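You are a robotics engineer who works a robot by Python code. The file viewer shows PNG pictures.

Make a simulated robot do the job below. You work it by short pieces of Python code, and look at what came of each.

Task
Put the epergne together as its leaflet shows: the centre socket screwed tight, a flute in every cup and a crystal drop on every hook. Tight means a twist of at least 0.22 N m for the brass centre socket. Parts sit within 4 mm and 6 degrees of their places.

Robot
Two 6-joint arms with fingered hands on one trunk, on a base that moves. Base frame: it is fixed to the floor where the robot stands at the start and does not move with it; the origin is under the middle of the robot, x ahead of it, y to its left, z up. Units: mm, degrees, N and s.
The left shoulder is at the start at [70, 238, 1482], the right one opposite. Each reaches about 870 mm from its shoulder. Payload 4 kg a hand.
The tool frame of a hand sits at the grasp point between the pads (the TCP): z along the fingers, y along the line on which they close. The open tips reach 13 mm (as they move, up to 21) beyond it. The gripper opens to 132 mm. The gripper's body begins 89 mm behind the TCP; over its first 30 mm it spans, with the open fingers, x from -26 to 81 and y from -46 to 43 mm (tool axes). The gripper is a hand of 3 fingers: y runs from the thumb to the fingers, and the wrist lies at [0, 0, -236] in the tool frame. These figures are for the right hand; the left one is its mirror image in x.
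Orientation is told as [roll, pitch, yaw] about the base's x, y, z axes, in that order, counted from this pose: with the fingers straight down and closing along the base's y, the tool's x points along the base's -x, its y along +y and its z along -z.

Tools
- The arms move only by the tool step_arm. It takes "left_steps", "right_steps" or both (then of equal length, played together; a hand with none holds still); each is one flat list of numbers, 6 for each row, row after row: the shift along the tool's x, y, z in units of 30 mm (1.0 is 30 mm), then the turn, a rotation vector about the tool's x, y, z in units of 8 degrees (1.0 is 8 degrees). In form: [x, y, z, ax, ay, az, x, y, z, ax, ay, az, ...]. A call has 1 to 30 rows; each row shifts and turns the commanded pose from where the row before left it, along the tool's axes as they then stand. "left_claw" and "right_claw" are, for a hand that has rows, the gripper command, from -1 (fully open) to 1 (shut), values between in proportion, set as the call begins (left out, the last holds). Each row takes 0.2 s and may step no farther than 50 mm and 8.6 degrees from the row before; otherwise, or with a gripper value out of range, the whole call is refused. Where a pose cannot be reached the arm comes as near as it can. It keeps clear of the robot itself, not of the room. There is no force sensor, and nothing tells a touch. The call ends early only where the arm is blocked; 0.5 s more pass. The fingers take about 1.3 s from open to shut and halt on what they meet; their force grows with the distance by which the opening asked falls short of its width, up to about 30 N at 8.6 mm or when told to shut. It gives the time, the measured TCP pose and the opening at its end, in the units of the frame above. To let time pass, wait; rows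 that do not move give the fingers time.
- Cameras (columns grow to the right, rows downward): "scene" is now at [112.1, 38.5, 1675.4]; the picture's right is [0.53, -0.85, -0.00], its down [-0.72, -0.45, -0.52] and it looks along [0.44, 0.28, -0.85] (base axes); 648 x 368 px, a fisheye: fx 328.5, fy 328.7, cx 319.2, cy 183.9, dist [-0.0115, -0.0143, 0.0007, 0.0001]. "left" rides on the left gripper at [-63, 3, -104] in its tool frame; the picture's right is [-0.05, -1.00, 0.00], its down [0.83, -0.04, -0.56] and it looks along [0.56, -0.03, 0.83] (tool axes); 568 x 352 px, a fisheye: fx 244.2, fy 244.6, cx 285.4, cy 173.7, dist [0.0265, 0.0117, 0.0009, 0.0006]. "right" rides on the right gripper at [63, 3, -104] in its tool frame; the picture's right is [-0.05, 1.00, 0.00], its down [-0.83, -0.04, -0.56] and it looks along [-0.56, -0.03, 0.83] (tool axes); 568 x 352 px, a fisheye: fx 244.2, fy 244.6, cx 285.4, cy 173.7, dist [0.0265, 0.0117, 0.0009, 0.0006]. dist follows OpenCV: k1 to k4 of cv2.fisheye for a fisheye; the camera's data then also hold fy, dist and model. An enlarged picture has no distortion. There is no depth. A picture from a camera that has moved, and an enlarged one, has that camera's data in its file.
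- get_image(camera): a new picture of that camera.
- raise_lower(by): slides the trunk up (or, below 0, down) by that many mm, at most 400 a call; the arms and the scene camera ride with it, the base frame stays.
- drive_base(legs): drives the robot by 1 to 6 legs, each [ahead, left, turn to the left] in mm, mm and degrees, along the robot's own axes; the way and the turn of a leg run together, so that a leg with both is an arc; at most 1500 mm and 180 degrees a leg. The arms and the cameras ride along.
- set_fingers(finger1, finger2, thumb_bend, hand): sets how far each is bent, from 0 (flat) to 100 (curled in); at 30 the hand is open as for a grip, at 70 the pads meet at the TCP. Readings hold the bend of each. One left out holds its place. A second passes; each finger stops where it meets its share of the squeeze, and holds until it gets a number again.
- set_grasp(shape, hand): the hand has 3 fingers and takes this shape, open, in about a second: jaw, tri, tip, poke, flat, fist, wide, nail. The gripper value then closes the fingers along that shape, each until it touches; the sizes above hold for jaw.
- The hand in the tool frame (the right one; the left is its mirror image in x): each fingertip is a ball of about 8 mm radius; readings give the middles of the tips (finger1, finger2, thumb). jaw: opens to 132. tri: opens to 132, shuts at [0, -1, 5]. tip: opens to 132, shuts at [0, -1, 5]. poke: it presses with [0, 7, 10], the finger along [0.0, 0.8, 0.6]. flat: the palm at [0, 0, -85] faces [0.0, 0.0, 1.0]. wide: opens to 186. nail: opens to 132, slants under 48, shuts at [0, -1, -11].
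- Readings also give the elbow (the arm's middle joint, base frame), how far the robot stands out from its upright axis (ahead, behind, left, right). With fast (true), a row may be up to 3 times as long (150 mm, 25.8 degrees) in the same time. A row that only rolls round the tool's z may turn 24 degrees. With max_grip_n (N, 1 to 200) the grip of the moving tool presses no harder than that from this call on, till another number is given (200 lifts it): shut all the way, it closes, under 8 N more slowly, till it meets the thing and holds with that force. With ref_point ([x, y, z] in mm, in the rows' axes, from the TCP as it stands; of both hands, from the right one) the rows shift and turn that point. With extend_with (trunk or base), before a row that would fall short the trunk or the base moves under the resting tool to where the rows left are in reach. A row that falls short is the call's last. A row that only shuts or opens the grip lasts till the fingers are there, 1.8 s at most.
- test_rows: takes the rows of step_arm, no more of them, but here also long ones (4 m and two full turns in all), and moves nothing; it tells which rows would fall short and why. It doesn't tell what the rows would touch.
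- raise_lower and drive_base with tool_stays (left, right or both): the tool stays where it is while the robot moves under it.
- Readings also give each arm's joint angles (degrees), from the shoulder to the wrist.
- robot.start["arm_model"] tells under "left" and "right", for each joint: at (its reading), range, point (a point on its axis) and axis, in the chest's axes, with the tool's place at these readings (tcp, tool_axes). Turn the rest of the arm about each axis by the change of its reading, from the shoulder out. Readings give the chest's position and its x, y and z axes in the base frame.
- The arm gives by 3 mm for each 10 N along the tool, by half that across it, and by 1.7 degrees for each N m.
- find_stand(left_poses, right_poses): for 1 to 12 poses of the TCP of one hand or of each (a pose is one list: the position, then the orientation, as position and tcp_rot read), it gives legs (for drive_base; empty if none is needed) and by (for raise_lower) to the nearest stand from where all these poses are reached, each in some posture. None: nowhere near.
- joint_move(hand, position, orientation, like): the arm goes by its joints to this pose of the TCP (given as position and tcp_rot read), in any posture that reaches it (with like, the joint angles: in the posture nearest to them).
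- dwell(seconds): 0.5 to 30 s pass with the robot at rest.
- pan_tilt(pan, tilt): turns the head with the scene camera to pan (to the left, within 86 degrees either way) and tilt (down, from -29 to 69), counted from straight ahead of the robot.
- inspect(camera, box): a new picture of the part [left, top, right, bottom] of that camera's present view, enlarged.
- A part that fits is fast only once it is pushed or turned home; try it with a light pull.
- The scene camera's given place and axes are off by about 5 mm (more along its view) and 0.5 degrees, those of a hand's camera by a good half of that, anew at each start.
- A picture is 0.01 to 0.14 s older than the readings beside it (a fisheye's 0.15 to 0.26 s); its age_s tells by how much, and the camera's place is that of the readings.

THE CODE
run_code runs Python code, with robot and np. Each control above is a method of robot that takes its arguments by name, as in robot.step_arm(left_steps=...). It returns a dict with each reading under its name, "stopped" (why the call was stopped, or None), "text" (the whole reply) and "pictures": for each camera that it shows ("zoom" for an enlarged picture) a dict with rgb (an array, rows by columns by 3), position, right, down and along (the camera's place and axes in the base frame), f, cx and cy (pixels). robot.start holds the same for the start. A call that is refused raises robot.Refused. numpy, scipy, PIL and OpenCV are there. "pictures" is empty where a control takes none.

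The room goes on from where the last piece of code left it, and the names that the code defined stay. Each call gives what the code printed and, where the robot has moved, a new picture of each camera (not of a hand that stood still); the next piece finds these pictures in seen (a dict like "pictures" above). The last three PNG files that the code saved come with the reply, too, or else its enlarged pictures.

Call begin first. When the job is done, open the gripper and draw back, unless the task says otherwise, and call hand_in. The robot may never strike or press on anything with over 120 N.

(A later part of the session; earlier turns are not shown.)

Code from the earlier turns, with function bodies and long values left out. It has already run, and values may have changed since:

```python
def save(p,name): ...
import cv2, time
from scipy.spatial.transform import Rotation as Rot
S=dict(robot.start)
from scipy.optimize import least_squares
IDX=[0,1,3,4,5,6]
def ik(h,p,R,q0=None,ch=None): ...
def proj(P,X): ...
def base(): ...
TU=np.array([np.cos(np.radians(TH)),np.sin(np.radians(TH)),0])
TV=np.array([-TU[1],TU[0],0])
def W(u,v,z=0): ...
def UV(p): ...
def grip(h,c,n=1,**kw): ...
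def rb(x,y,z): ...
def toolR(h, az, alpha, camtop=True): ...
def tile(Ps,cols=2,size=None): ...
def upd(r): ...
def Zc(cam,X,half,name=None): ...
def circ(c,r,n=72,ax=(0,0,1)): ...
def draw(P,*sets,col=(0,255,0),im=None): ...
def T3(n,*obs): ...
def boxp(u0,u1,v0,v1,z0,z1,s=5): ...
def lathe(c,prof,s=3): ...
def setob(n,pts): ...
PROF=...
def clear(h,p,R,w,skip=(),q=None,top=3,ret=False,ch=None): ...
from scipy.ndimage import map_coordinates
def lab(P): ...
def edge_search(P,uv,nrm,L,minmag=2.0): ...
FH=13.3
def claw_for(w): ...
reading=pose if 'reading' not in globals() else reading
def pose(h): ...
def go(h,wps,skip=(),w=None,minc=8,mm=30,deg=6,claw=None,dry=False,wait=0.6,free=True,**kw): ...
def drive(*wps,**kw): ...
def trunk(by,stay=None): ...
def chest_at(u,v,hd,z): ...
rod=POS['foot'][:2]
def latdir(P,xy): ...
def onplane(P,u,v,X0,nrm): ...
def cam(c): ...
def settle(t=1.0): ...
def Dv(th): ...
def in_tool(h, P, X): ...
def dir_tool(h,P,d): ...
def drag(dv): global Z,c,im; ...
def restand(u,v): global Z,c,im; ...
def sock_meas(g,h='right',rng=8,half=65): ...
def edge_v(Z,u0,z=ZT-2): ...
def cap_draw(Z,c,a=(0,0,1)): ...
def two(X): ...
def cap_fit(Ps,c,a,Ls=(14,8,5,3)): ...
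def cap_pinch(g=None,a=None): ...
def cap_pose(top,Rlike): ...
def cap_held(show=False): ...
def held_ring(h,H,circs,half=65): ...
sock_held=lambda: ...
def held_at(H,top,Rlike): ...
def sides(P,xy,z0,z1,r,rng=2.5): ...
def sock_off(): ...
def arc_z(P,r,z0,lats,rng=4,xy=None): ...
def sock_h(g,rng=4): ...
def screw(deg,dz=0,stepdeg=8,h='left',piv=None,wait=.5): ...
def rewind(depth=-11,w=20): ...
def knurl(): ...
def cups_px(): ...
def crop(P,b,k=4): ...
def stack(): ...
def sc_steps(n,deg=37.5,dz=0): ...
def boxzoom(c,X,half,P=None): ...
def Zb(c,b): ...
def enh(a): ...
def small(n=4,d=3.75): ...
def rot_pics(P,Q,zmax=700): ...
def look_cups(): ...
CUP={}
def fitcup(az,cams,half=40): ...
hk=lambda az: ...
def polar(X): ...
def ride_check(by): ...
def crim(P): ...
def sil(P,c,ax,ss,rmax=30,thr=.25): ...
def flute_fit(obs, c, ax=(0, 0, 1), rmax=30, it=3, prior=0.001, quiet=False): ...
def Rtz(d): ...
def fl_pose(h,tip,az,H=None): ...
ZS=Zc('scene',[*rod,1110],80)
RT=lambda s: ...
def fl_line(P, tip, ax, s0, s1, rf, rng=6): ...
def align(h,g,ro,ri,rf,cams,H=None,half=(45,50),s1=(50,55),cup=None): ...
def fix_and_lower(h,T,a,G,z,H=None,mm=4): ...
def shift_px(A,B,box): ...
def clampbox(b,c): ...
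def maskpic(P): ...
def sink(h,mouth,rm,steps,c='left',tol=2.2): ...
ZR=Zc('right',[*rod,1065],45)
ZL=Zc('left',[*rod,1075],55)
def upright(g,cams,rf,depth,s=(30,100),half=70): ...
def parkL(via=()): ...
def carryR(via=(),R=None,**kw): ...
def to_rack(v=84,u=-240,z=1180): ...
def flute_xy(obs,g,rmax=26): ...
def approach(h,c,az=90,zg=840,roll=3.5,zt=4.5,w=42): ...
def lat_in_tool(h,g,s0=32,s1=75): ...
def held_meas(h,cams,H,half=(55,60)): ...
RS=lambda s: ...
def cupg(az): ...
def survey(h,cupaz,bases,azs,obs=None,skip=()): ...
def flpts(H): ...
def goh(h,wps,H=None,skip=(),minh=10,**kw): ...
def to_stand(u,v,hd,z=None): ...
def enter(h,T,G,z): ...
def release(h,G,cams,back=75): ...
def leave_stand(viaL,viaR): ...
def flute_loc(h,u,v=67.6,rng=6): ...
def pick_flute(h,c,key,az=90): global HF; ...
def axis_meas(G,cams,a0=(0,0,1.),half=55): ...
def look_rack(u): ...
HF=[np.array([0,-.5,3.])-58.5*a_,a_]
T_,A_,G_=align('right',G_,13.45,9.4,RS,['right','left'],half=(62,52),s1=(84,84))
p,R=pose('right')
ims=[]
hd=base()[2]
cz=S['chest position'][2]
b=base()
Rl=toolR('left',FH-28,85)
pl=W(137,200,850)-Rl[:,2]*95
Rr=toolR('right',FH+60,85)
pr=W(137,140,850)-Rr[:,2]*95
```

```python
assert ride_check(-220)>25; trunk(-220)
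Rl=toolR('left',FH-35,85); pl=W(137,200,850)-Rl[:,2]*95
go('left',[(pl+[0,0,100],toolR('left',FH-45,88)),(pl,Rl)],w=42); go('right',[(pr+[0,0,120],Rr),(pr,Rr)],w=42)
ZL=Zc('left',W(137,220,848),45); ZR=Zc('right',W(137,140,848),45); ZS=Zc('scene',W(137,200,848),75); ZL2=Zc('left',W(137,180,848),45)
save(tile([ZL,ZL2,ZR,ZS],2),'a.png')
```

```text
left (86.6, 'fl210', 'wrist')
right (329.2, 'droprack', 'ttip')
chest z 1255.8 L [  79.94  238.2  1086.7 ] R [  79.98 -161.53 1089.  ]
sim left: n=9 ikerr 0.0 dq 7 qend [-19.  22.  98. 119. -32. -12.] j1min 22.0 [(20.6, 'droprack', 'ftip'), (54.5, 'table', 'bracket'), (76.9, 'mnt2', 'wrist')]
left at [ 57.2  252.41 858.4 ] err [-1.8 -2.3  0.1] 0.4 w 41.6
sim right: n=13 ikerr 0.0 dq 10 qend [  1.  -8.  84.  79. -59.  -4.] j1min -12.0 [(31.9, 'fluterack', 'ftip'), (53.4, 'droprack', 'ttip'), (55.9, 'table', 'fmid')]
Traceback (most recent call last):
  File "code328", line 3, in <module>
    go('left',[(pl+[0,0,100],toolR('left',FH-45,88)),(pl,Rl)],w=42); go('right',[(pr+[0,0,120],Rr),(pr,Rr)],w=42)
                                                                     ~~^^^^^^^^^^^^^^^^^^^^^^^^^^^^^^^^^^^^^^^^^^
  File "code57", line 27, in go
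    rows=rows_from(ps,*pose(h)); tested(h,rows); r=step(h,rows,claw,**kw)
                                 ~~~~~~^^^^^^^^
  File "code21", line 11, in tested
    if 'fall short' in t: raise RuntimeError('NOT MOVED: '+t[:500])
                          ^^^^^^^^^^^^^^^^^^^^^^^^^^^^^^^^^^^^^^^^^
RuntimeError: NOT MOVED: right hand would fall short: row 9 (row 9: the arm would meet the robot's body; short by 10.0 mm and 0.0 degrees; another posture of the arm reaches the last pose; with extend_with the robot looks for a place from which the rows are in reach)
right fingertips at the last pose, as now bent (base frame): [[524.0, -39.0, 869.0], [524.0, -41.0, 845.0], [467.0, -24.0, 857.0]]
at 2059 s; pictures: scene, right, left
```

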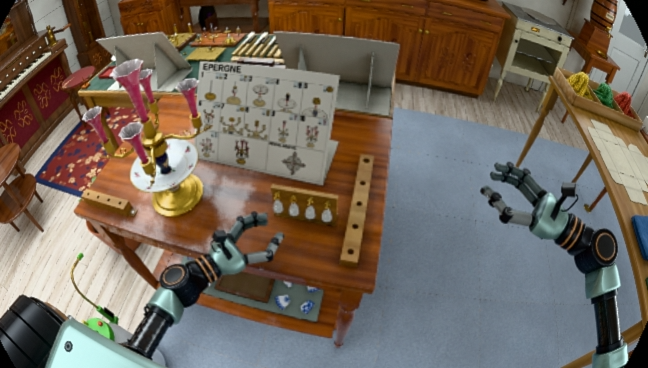

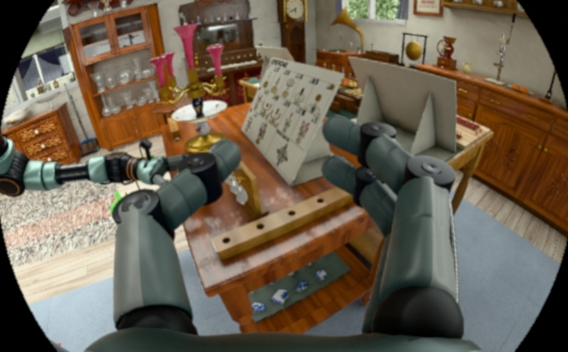

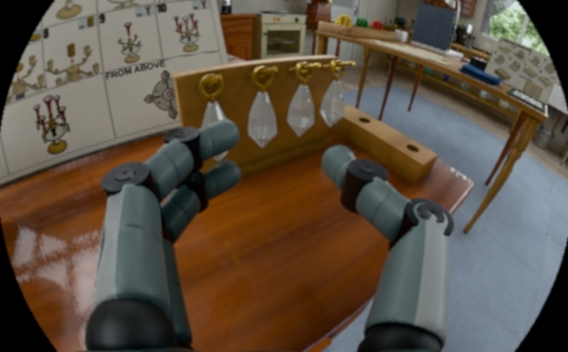

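```python
Rr=toolR('right',FH+88,85); pr=W(133,35,850)
go('right',[(pr+[0,0,120],Rr),(pr,Rr)],w=42)
ZL=Zc('left',W(137,220,848),42); ZR=Zc('right',W(137,140,848),45); ZS=Zc('scene',W(137,200,848),75); ZL2=Zc('left',W(137,180,848),42)
save(tile([ZL,ZL2,ZR,ZS],2),'a.png')
```

```text
sim right: n=12 ikerr 0.0 dq 14 qend [ 37.  -0.  30.  86. -86. -22.] j1min -0.0 [(24.6, 'fluterack', 'ftip'), (47.7, 'table', 'fmid'), (71.5, 'droprack', 'ftip')]
right at [133.47  34.73 849.8 ] err [ 0.5 -0.2 -0.2] 0.4 w 41.0
at 2063 s; pictures: scene, right, left, a.png
```

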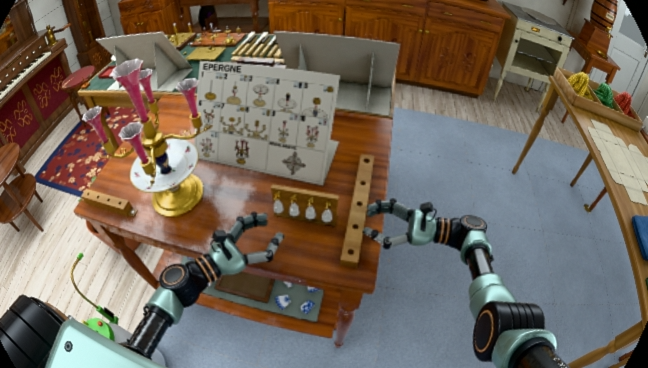

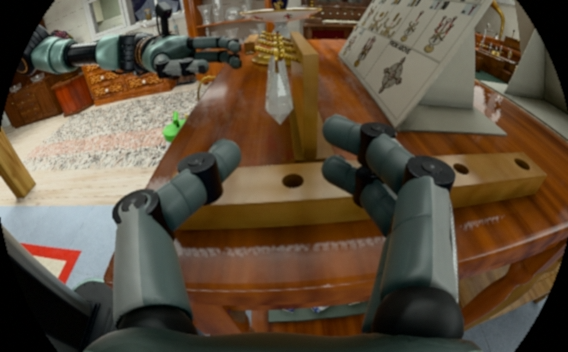

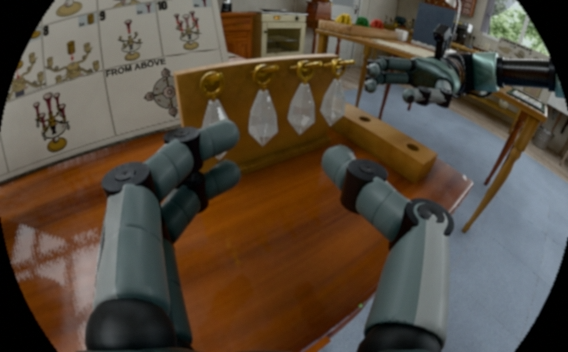

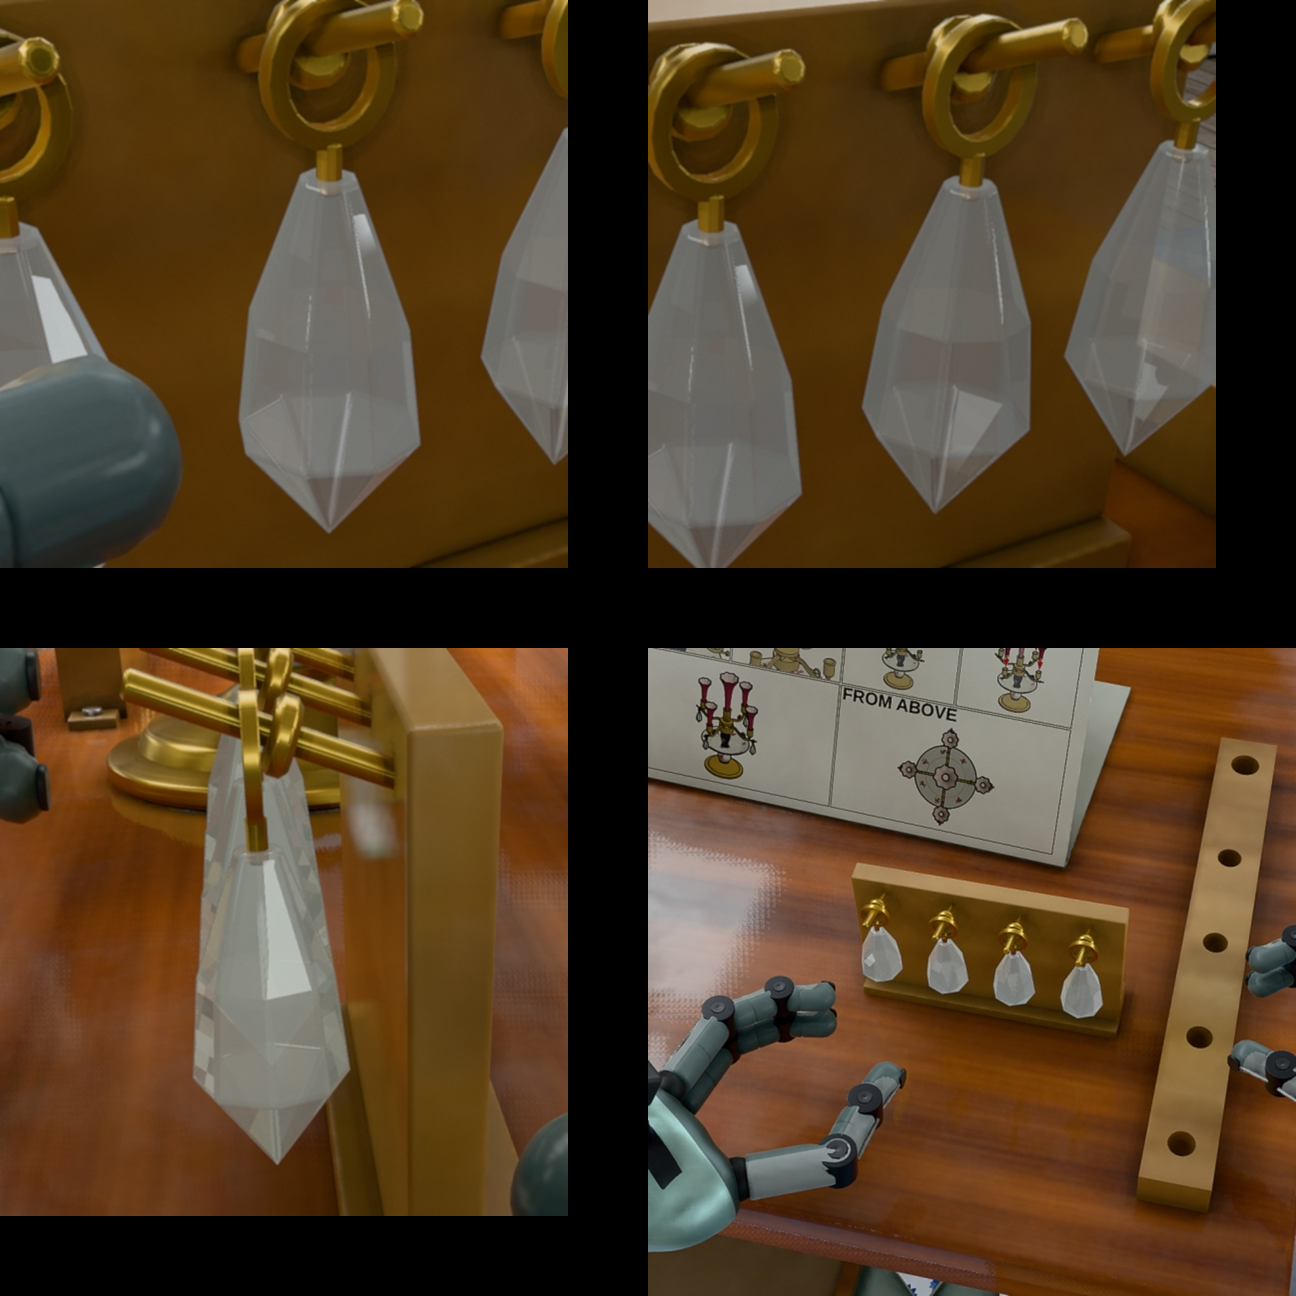

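```python
pt0=T3('point0',(ZR,277,516),(ZL2,477,455))
for nm,uv in (('pin tip',(125,35)),('bead',(287,75)),('ring top',(248,44)),('ring bottom',(255,175)),('cr top',(257,206)),('sh L',(215,335)),('sh R',(322,325)),('w L',(194,428)),('w R',(349,418)),('point',(277,516)),('pin root',(398,125))):
    print(nm,UV(onplane(ZR,*uv,pt0,TV)).round(1))
print('board',UV(onplane(ZR,409,80,W(0,121),TV)).round(1),UV(onplane(ZR,502,76,W(0,121),TV)).round(1))
nL=latdir(ZL,W(135,220)); fw=np.cross(nL,[0,0,1.])
for v,uv in ((220,(329,533)),): X=onplane(ZL,*uv,pt0,TU); print('point',UV(X))
for nm,uv in (('cr top L',(300,178)),('cr top R',(357,180)),('sh L',(250,305)),('sh R',(410,333)),('w L',(239,422)),('w R',(420,443))): print(nm,(lambda Y:(round((Y-X)@nL,1),round(Y[2],1)))(onplane(ZL,*uv,X,fw)))
print('point1',UV(onplane(ZL2,287,513,pt0,TU)))
Z=Zc('left',np.r_[X[:2],871],16); c_,a_=np.r_[X[:2],871],-TU
save(tile([draw(Z,circ(c_,10,40,TU),circ(c_,7,30,TU)),Zc('scene',pt0+[0,0,40],22)],2),'a.png')
```

```text
point0 [133.79 136.62 814.39] [0.1, 0.1]
pin tip [118.  136.6 885.8]
bead [139.1 136.6 879.9]
ring top [134.2 136.6 883.9]
ring bottom [133.9 136.6 867.5]
cr top [133.9 136.6 863.4]
sh L [126.3 136.6 845.2]
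sh R [142.6 136.6 845.7]
w L [121.7 136.6 830.7]
w R [146.2 136.6 830.7]
point [133.9 136.6 814.5]
pin root [154.2 136.6 872.9]
board [154.  121.  881.5] [165.7 121.  881.3]
point [133.79 217.17 814.41]
cr top L (np.float64(-3.5), np.float64(864.6))
cr top R (np.float64(3.3), np.float64(864.6))
sh L (np.float64(-10.0), np.float64(848.4))
sh R (np.float64(10.4), np.float64(844.9))
w L (np.float64(-12.0), np.float64(831.8))
w R (np.float64(12.3), np.float64(828.9))
point1 [133.79 176.91 814.38]
at 2063 s; pictures: a.png
```

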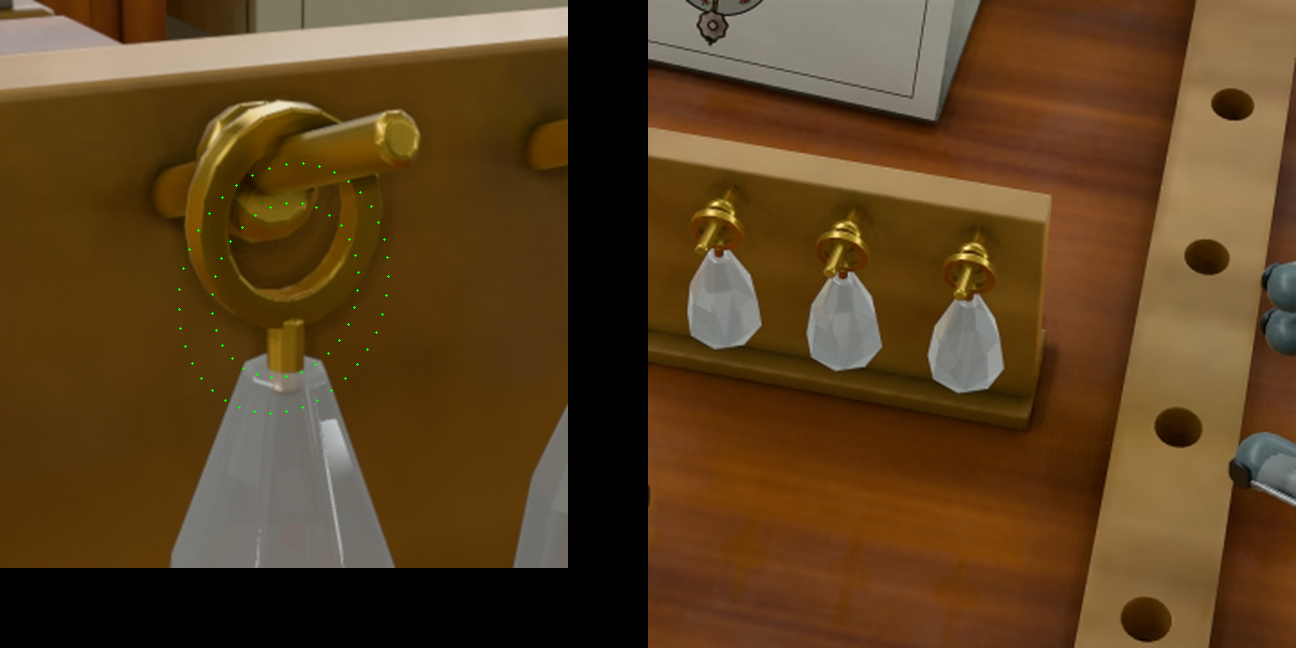

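```python
from scipy.spatial import ConvexHull
DM=dict(ro=9.0,ri=6.25,t=1.4,prof=[(3.5,-12.4),(10.3,-30.3),(12.25,-46.3),(0.01,-62.4)])
def drop_verts():
    a=np.arange(8)*np.pi/4; return np.vstack([np.c_[r*np.cos(a),r*np.sin(a),np.full(8,z)] for r,z in DM['prof']])
def drop_curves(P,c,R,ring=True,cryst=True):
    # drop frame: x ring axis, z up; returns model points (drop frame) on visible edges and their tangents
    o=R.T@(P['position']-c); sg=np.sign(o[0]); pts=[];tg=[]
    if ring:
        th=np.radians(np.arange(-75,256,7.5)); U=np.c_[0*th,np.cos(th),np.sin(th)]; T=np.c_[0*th,-np.sin(th),np.cos(th)]; fr=(U@o>0)
        if abs(o[0])/np.linalg.norm(o)>.25:
            pts+=[U*DM['ro']+np.outer(np.where(fr,-sg,sg)*DM['t'],[1,0,0]),U*DM['ri']+np.outer(np.where(fr,sg,-sg)*DM['t'],[1,0,0])]; tg+=[T,T]
        else: pts+=[(U*DM['ro']+[s*DM['t'],0,0])[fr] for s in(1,-1)]; tg+=[T[fr]]*2
    if cryst:
        V=drop_verts(); uv=proj(P,V@R.T+c); hv=ConvexHull(uv).vertices
        for i,j in zip(hv,np.roll(hv,-1)):
            L=np.linalg.norm(V[j]-V[i])
            if L>5:
                s=np.linspace(.12,.88,int(L/1.3)); pts.append(V[i]+np.outer(s,V[j]-V[i])); tg.append(np.tile((V[j]-V[i])/L,(len(s),1)))
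    return np.vstack(pts),np.vstack(tg)
def drop_draw(P,c,R,im=None,col=(0,255,0)): return draw(P,drop_curves(P,c,R)[0]@R.T+c,im=im,col=col)
def dropR(az): return np.column_stack([Dv(az),Dv(az+90),[0,0,1.]])
def drop_fit(Ps,c,R,Ls=(16,10,6,4),sig=(3,3,3,4,4,5),mask=None,quiet=False):
    c0,R0_=np.array(c,float),R.copy(); x=np.zeros(6); piv=np.array([0,0,-30.])
    def pose_(x): R1=R0_@Rot.from_rotvec(np.radians(x[3:])).as_matrix(); return c0+R0_@(piv+x[:3])-R1@piv,R1
    for L in Ls:
        c,R=pose_(x); E=[]
        for P in Ps:
            X,T=drop_curves(P,c,R); uv=proj(P,X@R.T+c); t=proj(P,(X+T*.1)@R.T+c)-uv; t/=np.linalg.norm(t,axis=1)[:,None]; nr=np.c_[t[:,1],-t[:,0]]
            sc=np.linalg.norm(proj(P,c+[0,0,1.])-proj(P,c))/6; e,ok=edge_search(P,uv,nr,max(3,int(L*min(1.3,sc+.3))),1.0)
            ok=ok&(uv.min(1)>3)&(uv.max(1)<P['rgb'].shape[0]-3)
            if mask: ok=ok&mask(P,X@R.T+c)
            E.append((P,X[ok],e[ok],nr[ok]))
        def f(y):
            c,R=pose_(y); r=np.concatenate([((proj(P,X@R.T+c)-e)*nr).sum(1) for P,X,e,nr in E]); return np.r_[np.sign(r)*np.sqrt(np.log1p(r**2)),y/np.array(sig)*2]
        x=least_squares(f,x).x
    c,R=pose_(x); r=f(x)[:-6]
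    if not quiet: print('ring',UV(c).round(1),'az',np.degrees(np.arctan2(R[:,0]@TV,R[:,0]@TU)).round(1),'tilt u,v',np.degrees([R[:,2]@TU,R[:,2]@TV]).round(1),'inl',(np.abs(r)<1.1).sum(),'/',len(r))
    return c,R,[drop_draw(P,c,R) for P in Ps]
c_,R_,ims=drop_fit([ZL,Z],W(133.9,217.2,876.8),dropR(0)); c_,R_,ims2=drop_fit([ZR,Zc('left',W(134,137,848),42)],W(133.9,136.6,876.8),dropR(0))
save(tile(ims+ims2,2),'a.png')
```

```text
ring [134.6 216.8 877.2] az 5.1 tilt u,v [ 1.9 -1.3] inl 180 / 265
ring [134.  136.4 876.4] az 1.5 tilt u,v [ 0.1 -0.3] inl 193 / 306
at 2063 s; pictures: a.png
```

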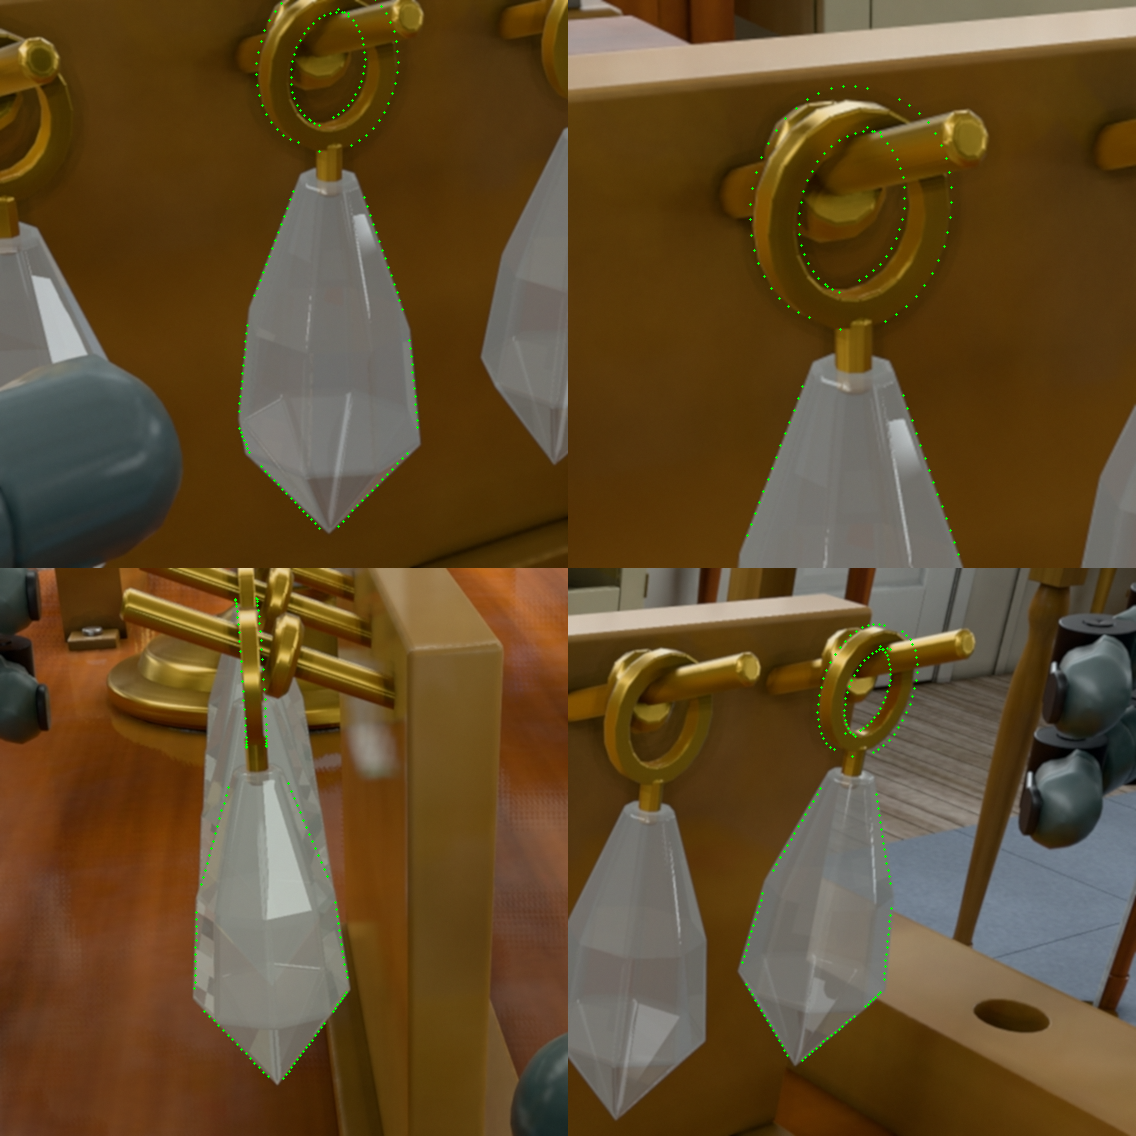

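```python
DM.update(ro=8.55,ri=6.0,t=1.15,prof=[(3.5,-11.85),(10.3,-29.75),(12.25,-45.75),(0.01,-61.85)])
DV=[136.5,176.8,217.1,257.4]; DROP=[W(134,v,876.2) for v in DV]
def drop_pts():
    return np.vstack([lathe([0,0,0],DM['prof'],3),circ([0,0,0],8.5,18,[1,0,0])])
setob('droprack',np.vstack([boxp(154,166,121,273,781,882,4),boxp(140,184,121,273,781,789,5)]+[W(118,v,885.8)+np.outer(np.linspace(0,1,14),W(154,v,873)-W(118,v,885.8)) for v in DV]))
for k in range(4): setob(f'drop{k}',drop_pts()@dropR(0).T+DROP[k])
GZ=38.7
def drop_grasp(h,c,azdir,alpha=85,roll=0,zt=4.0):
    R=toolR(h,FH+azdir,alpha)@Rtz(roll); return np.array(c)-[0,0,GZ]-R@[0,-.5,zt],R
def hookpt(az,r): return np.array([*rod,0])+Dv(az)*r+[0,0,982.5+(r-134.5)*.33]
def tryb(h,poses,bases,skip=(),w=32):
    for B in bases:
        ch=chest_at(*B); out=[]
        for p,R in poses:
            q,e=min((ik(h,p,R,s,ch) for s in ([0,5,0,100,80,-50,10],[0,5,0,110,0,-45,-80 if h=='right' else 100],[0,5,0,100,-80,-50,-170 if h=='right' else 170])),key=lambda t:round(t[1])+(t[0][5]>0)*.5)
            out.append(f"{e:.1f} {q[IDX].round(0)} {clear(h,p,R,w,skip,q,ch=ch,ret=True)[:3 if B==bases[0] else 0]}")
        print(B,*out,sep='\n    ' if B==bases[0] else ' | ')
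p,R=drop_grasp('right',DROP[0],22.5)
tryb('right',[(p,R),(p-TU*60+[0,0,100],R)],[(-430,330,-10,1150),(-480,280,0,1150),(-480,280,0,1050),(-520,200,10,1050)],skip=('drop0',))
p,R=drop_grasp('right',hookpt(210,139.5)-[0,0,4.2],52.5); p2,R2=drop_grasp('right',hookpt(210,139.5)-[0,0,4.2],97.5)
tryb('right',[(p,R),(p2,R2)],[(-550,370,25,1150),(-500,350,25,1150),(-520,380,15,1150),(-500,330,30,1250)])
p,R=drop_grasp('right',hookpt(30,139.5)-[0,0,4.2],97.5)
tryb('right',[(p,R)],[(-330,330,35,1250),(-330,330,35,1150),(-340,350,25,1200)])
```

```text
(-430, 330, -10, 1150)
    0.0 [ -5.  -4. 105.  63. -37.  25.] [(0.8, 'drop1', 'ttip'), (2.4, 'droprack', 'ftip'), (5.9, 'fluterack', 'bracket')]
    0.0 [-11.  -3. 130.  47. -48.  48.] [(48.8, 'droprack', 'ftip'), (79.2, 'drop1', 'ftip'), (94.5, 'drop2', 'ttip')]
(-480, 280, 0, 1150) | 0.0 [ -4.  -1. 104.  55. -28.  35.] [] | 0.0 [-10.  -1. 129.  36. -41.  58.] []
(-480, 280, 0, 1050) | 0.0 [  1.  -1. 118.  36. -41.  58.] [] | 0.0 [  2.  -2. 139.  26. -60.  72.] []
(-520, 200, 10, 1050) | 0.0 [  2.  -3. 117.  21. -37.  69.] [] | 0.0 [  3. -11. 137.  12. -58.  71.] []
(-550, 370, 25, 1150)
    0.0 [ -3.  -2. 123.  41. -45.  54.] [(26.1, 'mnt2', 'ftip'), (29.6, 'dish', 'ftip'), (44.8, 'fl210', 'ftip')]
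    0.0 [ 21.  18.  89.  97. -76.  23.] [(16.1, 'mnt2', 'ftip'), (17.7, 'dish', 'ftip'), (33.8, 'droprack', 'wrist')]
(-500, 350, 25, 1150) | 0.0 [-10. -18. 129.  37. -50.  42.] [] | 0.0 [ 15.  14. 100.  92. -74.  27.] []
(-520, 380, 15, 1150) | 0.0 [ -3. -23. 121.  40. -57.  34.] [] | 0.0 [ 25.   3.  87.  86. -85.  23.] []
(-500, 330, 30, 1250) | 0.0 [-16.  -9. 116.  53. -30.  29.] [] | 0.0 [  8.  16.  90.  97. -69.  10.] []
(-330, 330, 35, 1250)
    0.0 [ 29.   7.  62.  90. -66.   3.] [(13.1, 'leaflet', 'wrist'), (15.4, 'mnt0', 'tmid'), (15.5, 'mnt3', 'forearm')]
(-330, 330, 35, 1150) | 0.0 [ 30.   8.  78.  84. -68.  22.] []
(-340, 350, 25, 1200) | 0.0 [ 38.  -2.  56.  82. -72.   6.] []
at 2063 s; pictures: none, as the robot has not moved
```

```python
p,R=drop_grasp('right',DROP[0],22.5,83); pa,Ra=drop_grasp('right',hookpt(210,139.5)-[0,0,4.2],52.5,83); pb,Rb=drop_grasp('right',hookpt(210,139.5)-[0,0,4.2],97.5,83)
tryb('right',[(p,R),(p-R[:,2]*80,R),(pa,Ra),(pb,Rb)],[(-550,370,25,1100),(-560,360,22,1100),(-570,350,25,1050),(-570,350,25,1150)],skip=('drop0',),w=29)
Ps=cam('scene'); save(Zb('scene',[20,215,170,365]),'a.png')
```

```text
(-550, 370, 25, 1100)
    17.2 [ -49.   90.  109.  -67.  -49. -119.] [(1.8, 'droprack', 'ftip'), (1.9, 'drop1', 'ttip'), (9.1, 'fluterack', 'bracket')]
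    55.1 [ -63.   90.  114.  -73.  -69. -119.] [(20.8, 'fluterack', 'fmid'), (45.8, 'table', 'fmid'), (65.2, 'droprack', 'ftip')]
    0.0 [  3.  -2. 129.  33. -56.  64.] [(25.3, 'mnt2', 'ftip'), (30.2, 'dish', 'ftip'), (44.5, 'fl210', 'ftip')]
    0.0 [ 25.  20.  95.  95. -77.  32.] [(16.5, 'mnt2', 'ftip'), (18.8, 'dish', 'ftip'), (40.7, 'droprack', 'wrist')]
(-560, 360, 22, 1100) | 0.0 [ -31.   73.  110.  -63.  -25. -138.] [] | 37.4 [ -55.   90.  116.  -70.  -59. -122.] [] | 0.0 [  7. -11. 123.  32. -58.  56.] [] | 0.0 [ 30.  13.  88.  89. -81.  31.] []
(-570, 350, 25, 1050) | 27.4 [ -39.   90.  113.  -56.  -44. -130.] [] | 71.6 [ -53.   90.  120.  -63.  -66. -129.] [] | 0.0 [ 14.  -6. 126.  28. -64.  67.] [] | 0.0 [ 34.  17.  91.  91. -80.  38.] []
(-570, 350, 25, 1150) | 0.0 [ -27.   60.  103.  -77.  -19. -134.] [] | 13.1 [ -60.   90.  111.  -72.  -59. -117.] [] | 0.0 [  3.  -5. 119.  37. -48.  55.] [] | 0.0 [ 26.  15.  84.  92. -78.  23.] []
at 2063 s; pictures: a.png
```

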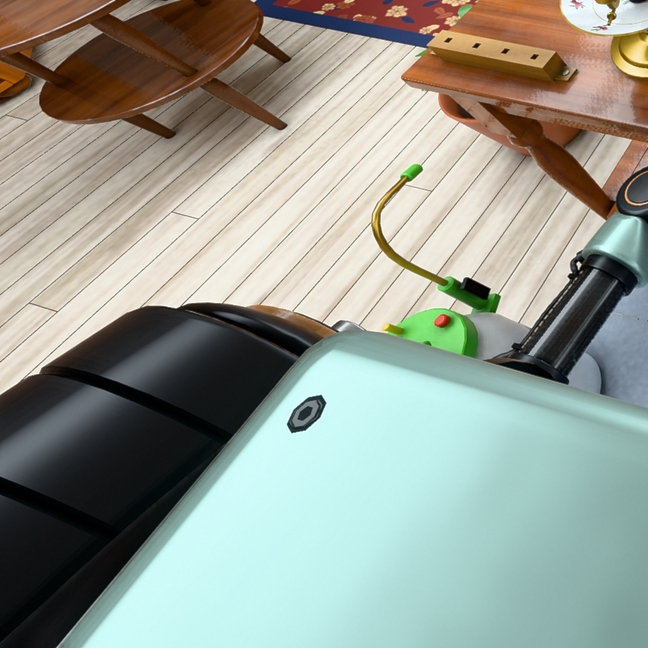

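```python
Zs_=Zb('scene',[20,215,170,365]); Zr_=Zb('right',[140,45,240,145]); save(Zr_,'a.png')
```

```text
at 2063 s; pictures: a.png
```

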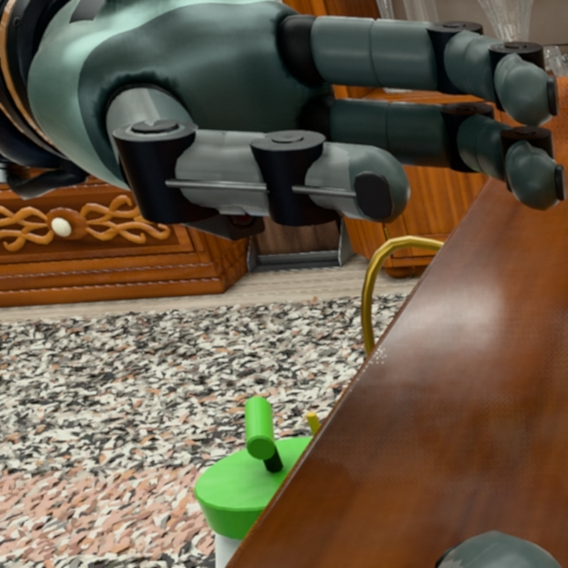

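```python
wt=T3('wand',(Zr_,400,240),(Zs_,380,203)); vl=T3('valve',(Zr_,312,418),(Zs_,388,328))
setob('sprayer',np.vstack([lathe(np.r_[vl[:2],0],[(130,0),(130,vl[2]+60),(0,vl[2]+60)],15),lathe(np.r_[wt[:2],0],[(90,300),(90,wt[2]+20),(0,wt[2]+20)],15)]))
go('left',[(pl-Rl[:,2]*60+[0,0,120],toolR('left',FH-45,88)),(rb(500,200,1100),toolR('left',FH-45,90))],dry=True)
go('right',[(pr+[0,0,100],Rr),(rb(520,-200,1150),toolR('right',FH+60,88))],dry=True)
```

```text
wand [-157.48  917.4   664.89] [3.0, 3.0]
valve [-288.74  910.7   503.81] [1.3, 1.3]
sim left: n=10 ikerr 7.9 dq 27 qend [-17.  61. 128. 132. -13.  15.] j1min 22.0 [(44.6, 'droprack', 'ftip'), (55.0, 'drop3', 'ftip'), (75.8, 'drop2', 'ftip')]
sim right: n=14 ikerr 0.0 dq 11 qend [  4.  54. 117. 123. -42.  32.] j1min 0.0 [(49.2, 'fluterack', 'ftip'), (72.6, 'table', 'fmid'), (72.8, 'droprack', 'ftip')]
at 2063 s; pictures: none, as the robot has not moved
```

```python
def foldL(via=(),dz=-190,**kw):
    hd=base()[2]; go('left',list(via)+[(rb(380,130,S['chest position'][2]+dz),toolR('left',hd-72,90))],**kw)
foldL([(pl-Rl[:,2]*40+[0,0,70],toolR('left',FH-50,88))])
go('right',[(pr+[0,0,90],Rr),(W(60,-60,1050),toolR('right',FH+65,88)),(rb(520,-200,1170),toolR('right',FH+40,85))])
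print(S['left_joint angles'],S['right_joint angles'],S['stands out'])
```

```text
sim left: n=10 ikerr 0.0 dq 7 qend [-23.  56. 129. 138. -41.   2.] j1min 22.0 [(44.4, 'droprack', 'ftip'), (54.5, 'drop3', 'ftip'), (75.3, 'drop2', 'ftip')]
left at [ -61.25  172.11 1066.8 ] err [0.5 1.7 0.8] 0.2 w 41.6
sim right: n=16 ikerr 0.0 dq 26 qend [ -5.  70. 135.  64. -15.  98.] j1min 0.0 [(46.7, 'fluterack', 'ftip'), (70.1, 'table', 'fmid'), (72.7, 'droprack', 'ftip')]
right at [  77.08 -158.59 1168.5 ] err [ 0.   1.3 -1.5] 0.1 w 41.1
[-23.3, 56.4, 0.0, 129.1, 139.1, -40.5, 1.0] [-4.9, 68.6, 0.0, 135.0, 63.9, -16.5, 97.0] [555.0, 260.0, 586.0, 616.0]
at 2070 s; pictures: scene, right, left
```

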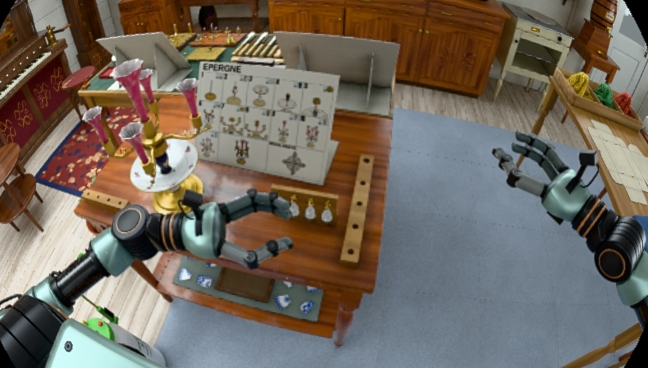

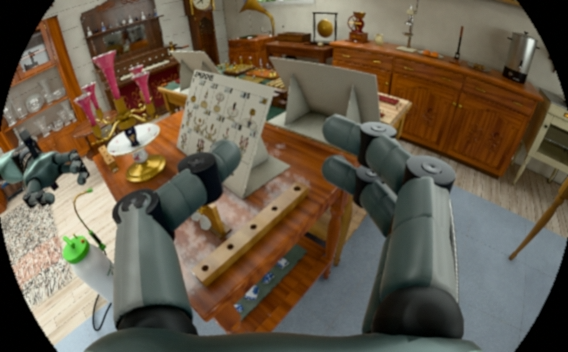

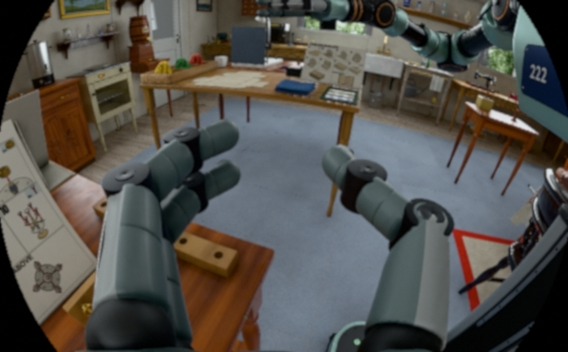

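```python
go('right',[(rb(560,-180,1170),toolR('right',FH+22.5,83))],claw=claw_for(40))
drive([*W(-480,42)[:2],13.3],[*W(-480,280)[:2],13.3]); upd(robot.pan_tilt(pan=-12,tilt=38))
assert ride_check(-175)>25; trunk(-175)
p,R=drop_grasp('right',DROP[0],22.5,83)
go('right',[(p-R[:,2]*60+[0,0,40],R),(p-R[:,2]*50,R)],w=40,minc=4)
Z1=Zc('right',DROP[0]-[0,0,28],45); Z3=Zc('scene',DROP[0]-[0,0,28],50)
c_,R_,ims=drop_fit([Z1,Z3],DROP[0],dropR(0),sig=(3,3,3,1,1,2)); save(tile(ims,2),'a.png')
```

```text
sim right: n=3 ikerr 0.0 dq 20 qend [  9.  16. 138.  30. -62.  89.] j1min 16.0 [(362.6, 'droprack', 'tmid'), (365.5, 'drop0', 'tmid'), (379.7, 'table', 'elbow')]
right at [ 118.53 -139.3  1169.3 ] err [ 1.5  1.1 -0.7] 0.4 w 39.4
base [-480.16  277.4 ] -0.4 t 2075.1
left (62.6, 'mnt2', 'fbase')
right (109.6, 'droprack', 'ftip')
chest z 1082.7 L [-98.53 408.22 890.5 ] R [ 81.54  94.58 996.3 ]
sim right: n=6 ikerr 0.0 dq 6 qend [ -8.   4. 124.  38. -38.  59.] j1min 4.0 [(17.3, 'fluterack', 'fmid'), (36.9, 'drop0', 'ftip'), (39.3, 'table', 'bracket')]
right at [ 83.05 117.45 842.5 ] err [-2.   1.5 -1.6] 0.2 w 39.4
ring [135.2 137.5 877.6] az -1.9 tilt u,v [0.8 0.3] inl 256 / 321
at 2082 s; pictures: scene, right, left, a.png
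```

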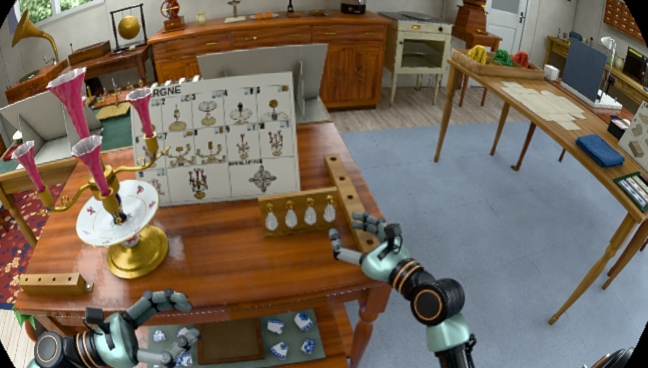

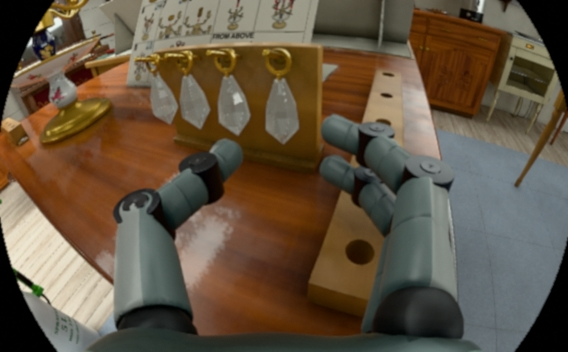

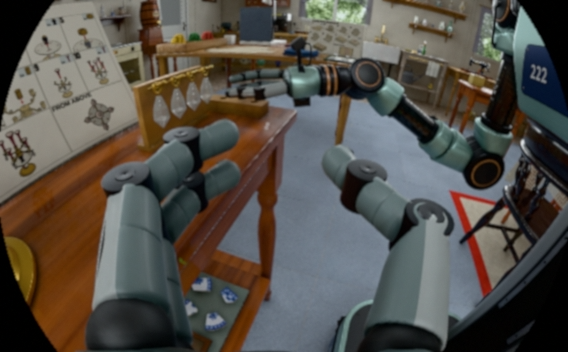

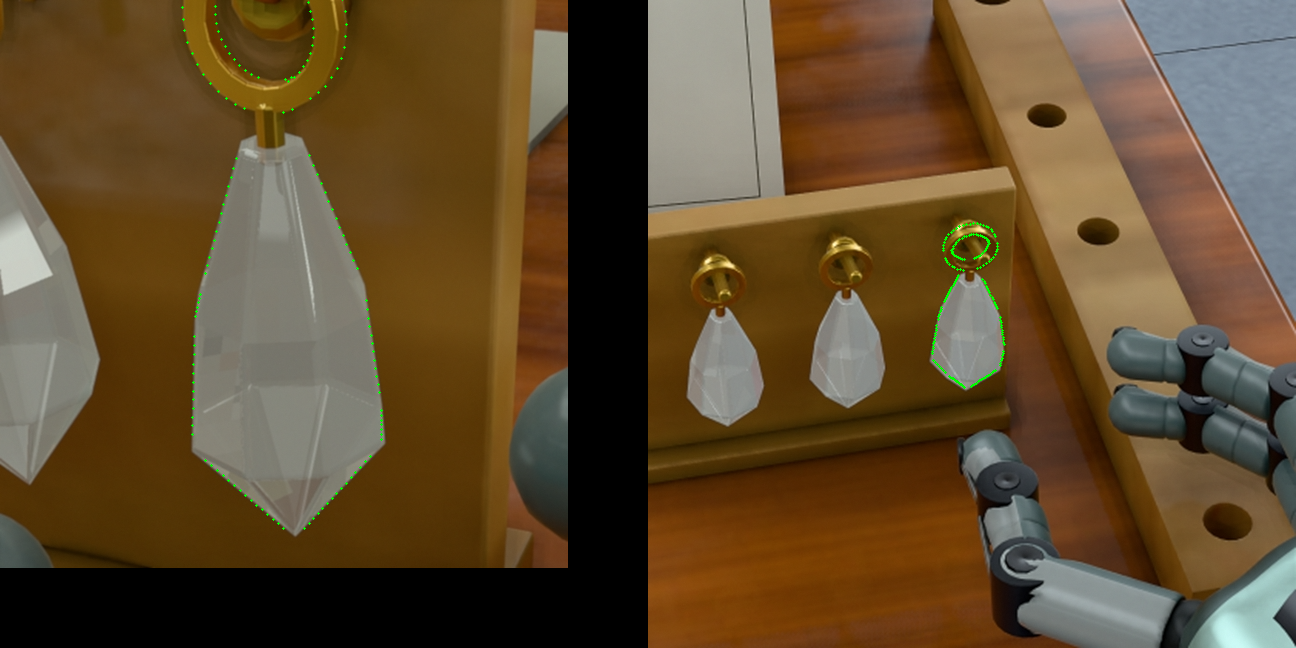

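```python
def drop_see(h,c,R,cams,sig=(3,3,3,1,1,2),half=None,**kw):
    Zs=[]
    for cn in cams:
        Zs.append(Zc(cn,c-R[:,2]*(22 if cn==h else 26),(50 if cn==h else 48) if half is None else half))
    c,R,ims=drop_fit(Zs,c,R,sig=sig,**kw); save(tile(ims,len(ims)),'a.png')
    if cams[0]==h:
        t=in_tool(h,Zs[0],c-R[:,2]*GZ); HDm=[in_tool(h,Zs[0],c),np.column_stack([dir_tool(h,Zs[0],R[:,i]) for i in range(3)])]; print('grip point in tool',t.round(1))
        return c,R,t,HDm
    return c,R
p,R=drop_grasp('right',(c_+DROP[0])/2,22.5,83,roll=-3)
go('right',[(p-R[:,2]*16,R)],claw=claw_for(31),w=31,mm=10,minc=2,skip=('drop0',))
c_,R_,t,HD=drop_see('right',c_,dropR(0),['right','scene','left'])
```

```text
sim right: n=4 ikerr 0.0 dq 2 qend [ -3.  -1. 118.  37. -39.  53.] j1min -1.0 [(13.9, 'drop1', 'ttip'), (15.7, 'fluterack', 'fmid'), (16.7, 'droprack', 'ftip')]
right at [117.01 130.28 840.1 ] err [ 0.2  1.4 -0.6] 0.3 w 31.0
ring [134.2 136.9 877.6] az -1.4 tilt u,v [ 0.7 -1.2] inl 311 / 437
grip point in tool [ 2.4 -1.1 19. ]
at 2084 s; pictures: scene, right, a.png
```

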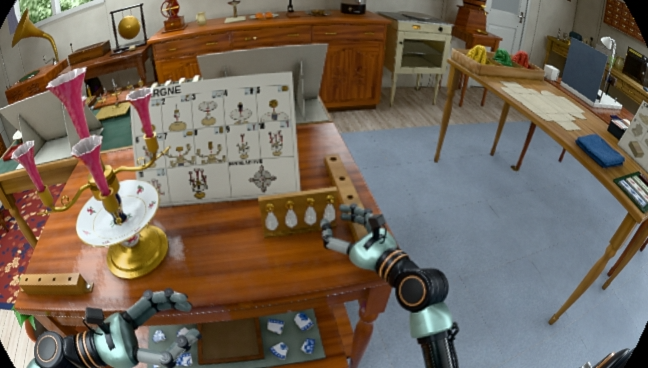

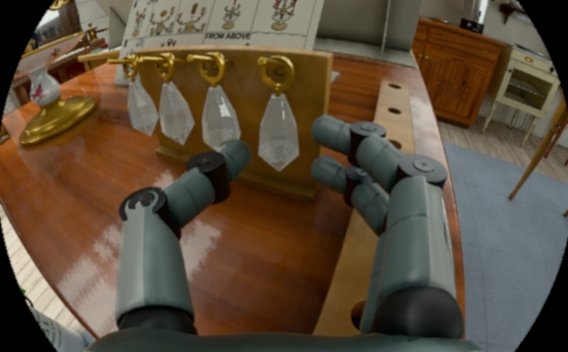

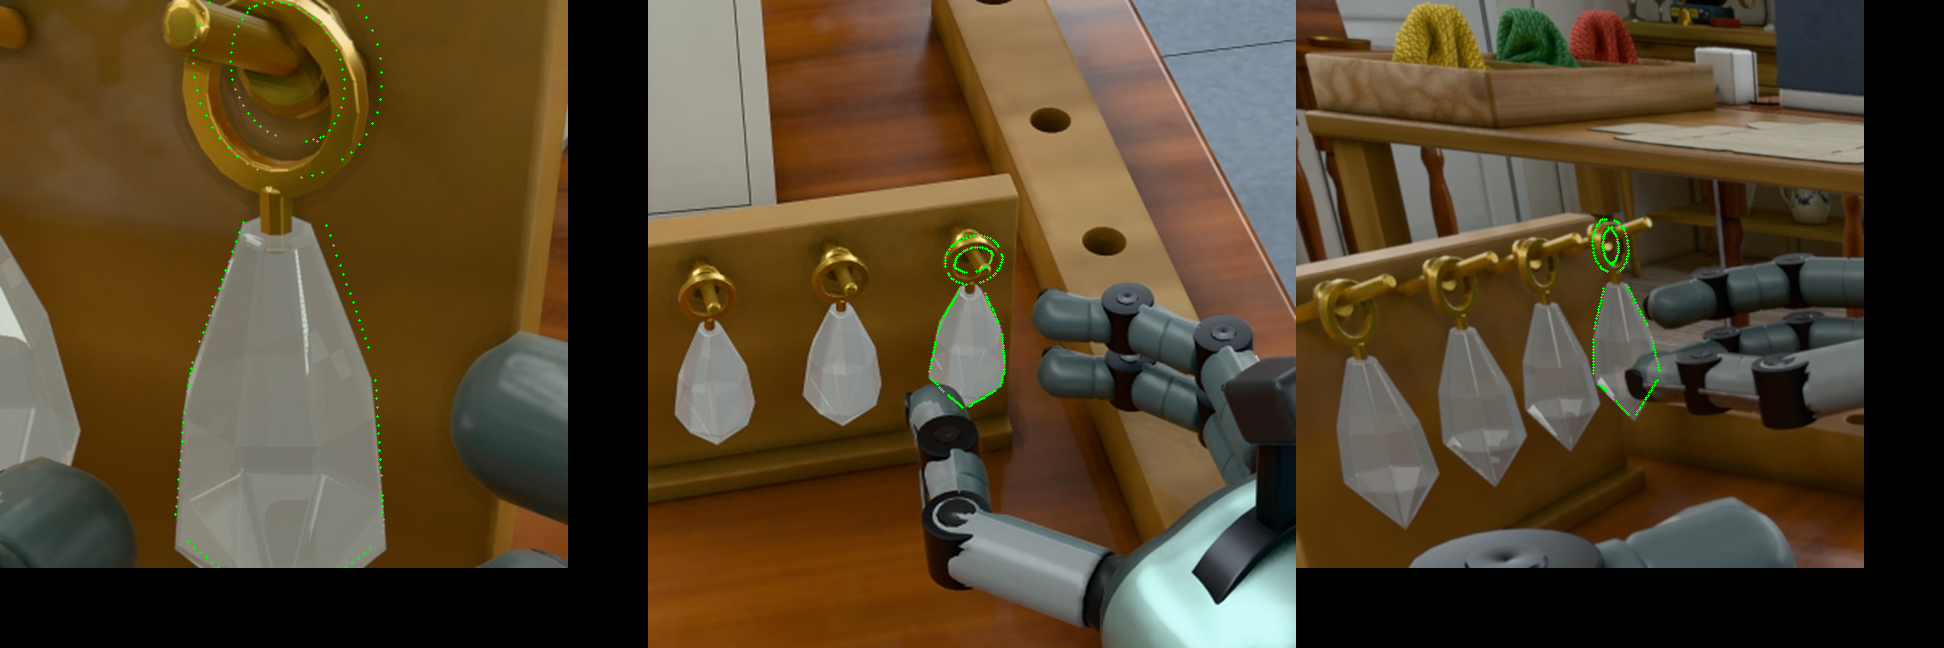

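```python
def coarse(P,c,R,rng=4):
    X,T=drop_curves(P,c,R); X=X@R.T+c; I=lab(P); uv=proj(P,X); t=proj(P,X+(T@R.T)*.1)-uv; t/=np.linalg.norm(t,axis=1)[:,None]; nr=np.c_[t[:,1],-t[:,0]]
    k=np.linalg.norm(proj(P,c+P['right'])-proj(P,c)); o=np.arange(-rng,rng+.01,.25); D=np.array([(a,b) for a in o for b in o]); Q=uv[None]+D[:,None,:]*k; w=max(1.2,.25*k)
    sm=lambda u:np.stack([map_coordinates(I[...,j],[u[...,1],u[...,0]],order=1,mode='nearest') for j in range(3)],-1)
    s=np.sqrt(np.linalg.norm(sm(Q+nr*w)-sm(Q-nr*w),axis=-1)).mean(1); d=D[np.argmax(s)]; return -(P['right']*d[0]+P['down']*d[1])
def drop_fit(Ps,c,R,Ls=(8,6,4,3),sig=(4,4,4,4,4,5),quiet=False,rng=4,cs=.8,**kw):
    c0,R0_=np.array(c,float),R.copy(); x=np.r_[np.zeros(6),np.concatenate([coarse(P,c0,R,rng) for P in Ps])]; piv=np.array([0,0,-30.])
    def pose_(x): R1=R0_@Rot.from_rotvec(np.radians(x[3:6])).as_matrix(); return c0+R0_@(piv+x[:3])-R1@piv,R1
    sh=lambda x,k: dict(Ps[k],position=np.array(Ps[k]['position'])+x[6+3*k:9+3*k])
    for L in Ls:
        c,R=pose_(x); E=[]
        for k in range(len(Ps)):
            P=sh(x,k); X,T=drop_curves(P,c,R); uv=proj(P,X@R.T+c); t=proj(P,(X+T*.1)@R.T+c)-uv; t/=np.linalg.norm(t,axis=1)[:,None]; nr=np.c_[t[:,1],-t[:,0]]
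            sc=np.linalg.norm(proj(P,c+P['right'])-proj(P,c))/6; e,ok=edge_search(P,uv,nr,max(3,int(L*min(1.6,sc+.3))),1.0)
            ok=ok&(uv.min(1)>3)&(uv.max(1)<P['rgb'].shape[0]-3); E.append((k,X[ok],e[ok],nr[ok]))
        def f(y):
            c,R=pose_(y); r=np.concatenate([((proj(sh(y,k),X@R.T+c)-e)*nr).sum(1) for k,X,e,nr in E]); return np.r_[np.sign(r)*np.sqrt(np.log1p(r**2)),y[:6]/np.array(sig)*3,y[6:]/cs*3]
        x=least_squares(f,x).x
    c,R=pose_(x); r=f(x)[:-len(x)]; Qs=[sh(x,k) for k in range(len(Ps))]
    if not quiet: print('ring',UV(c).round(1),'az',np.degrees(np.arctan2(R[:,0]@TV,R[:,0]@TU)).round(1),'tilt u,v',np.degrees([R[:,2]@TU,R[:,2]@TV]).round(1),'inl',(np.abs(r)<1.1).sum(),'/',len(r),'cam shifts',np.linalg.norm(x[6:].reshape(-1,3),axis=1).round(1))
    return c,R,[drop_draw(P,c,R) for P in Qs],Qs
def drop_see(h,c,R,cams,sig=(4,4,4,1,1,2),half=None,name='a.png',**kw):
    Zs=[Zc(cn,c-R[:,2]*(24 if cn==h else 26),(60 if cn==h else 48) if half is None else half) for cn in cams]
    c,R,ims,Qs=drop_fit(Zs,c,R,sig=sig,**kw); save(tile(ims,len(ims)),name)
    if cams[0]==h:
        t=in_tool(h,Qs[0],c-R[:,2]*GZ); HDm=[in_tool(h,Qs[0],c),np.column_stack([dir_tool(h,Qs[0],R[:,i]) for i in range(3)])]; print('grip point in tool',t.round(1))
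        return c,R,t,HDm
    return c,R
c_,R_,t,HD=drop_see('right',c_,dropR(0),['right','scene','left'])
```

```text
ring [133.3 137.7 877. ] az -1.8 tilt u,v [-0.2 -0. ] inl 474 / 527 cam shifts [1.  0.8 0.3]
grip point in tool [ 0.8 -1.3 18.4]
at 2084 s; pictures: a.png
```

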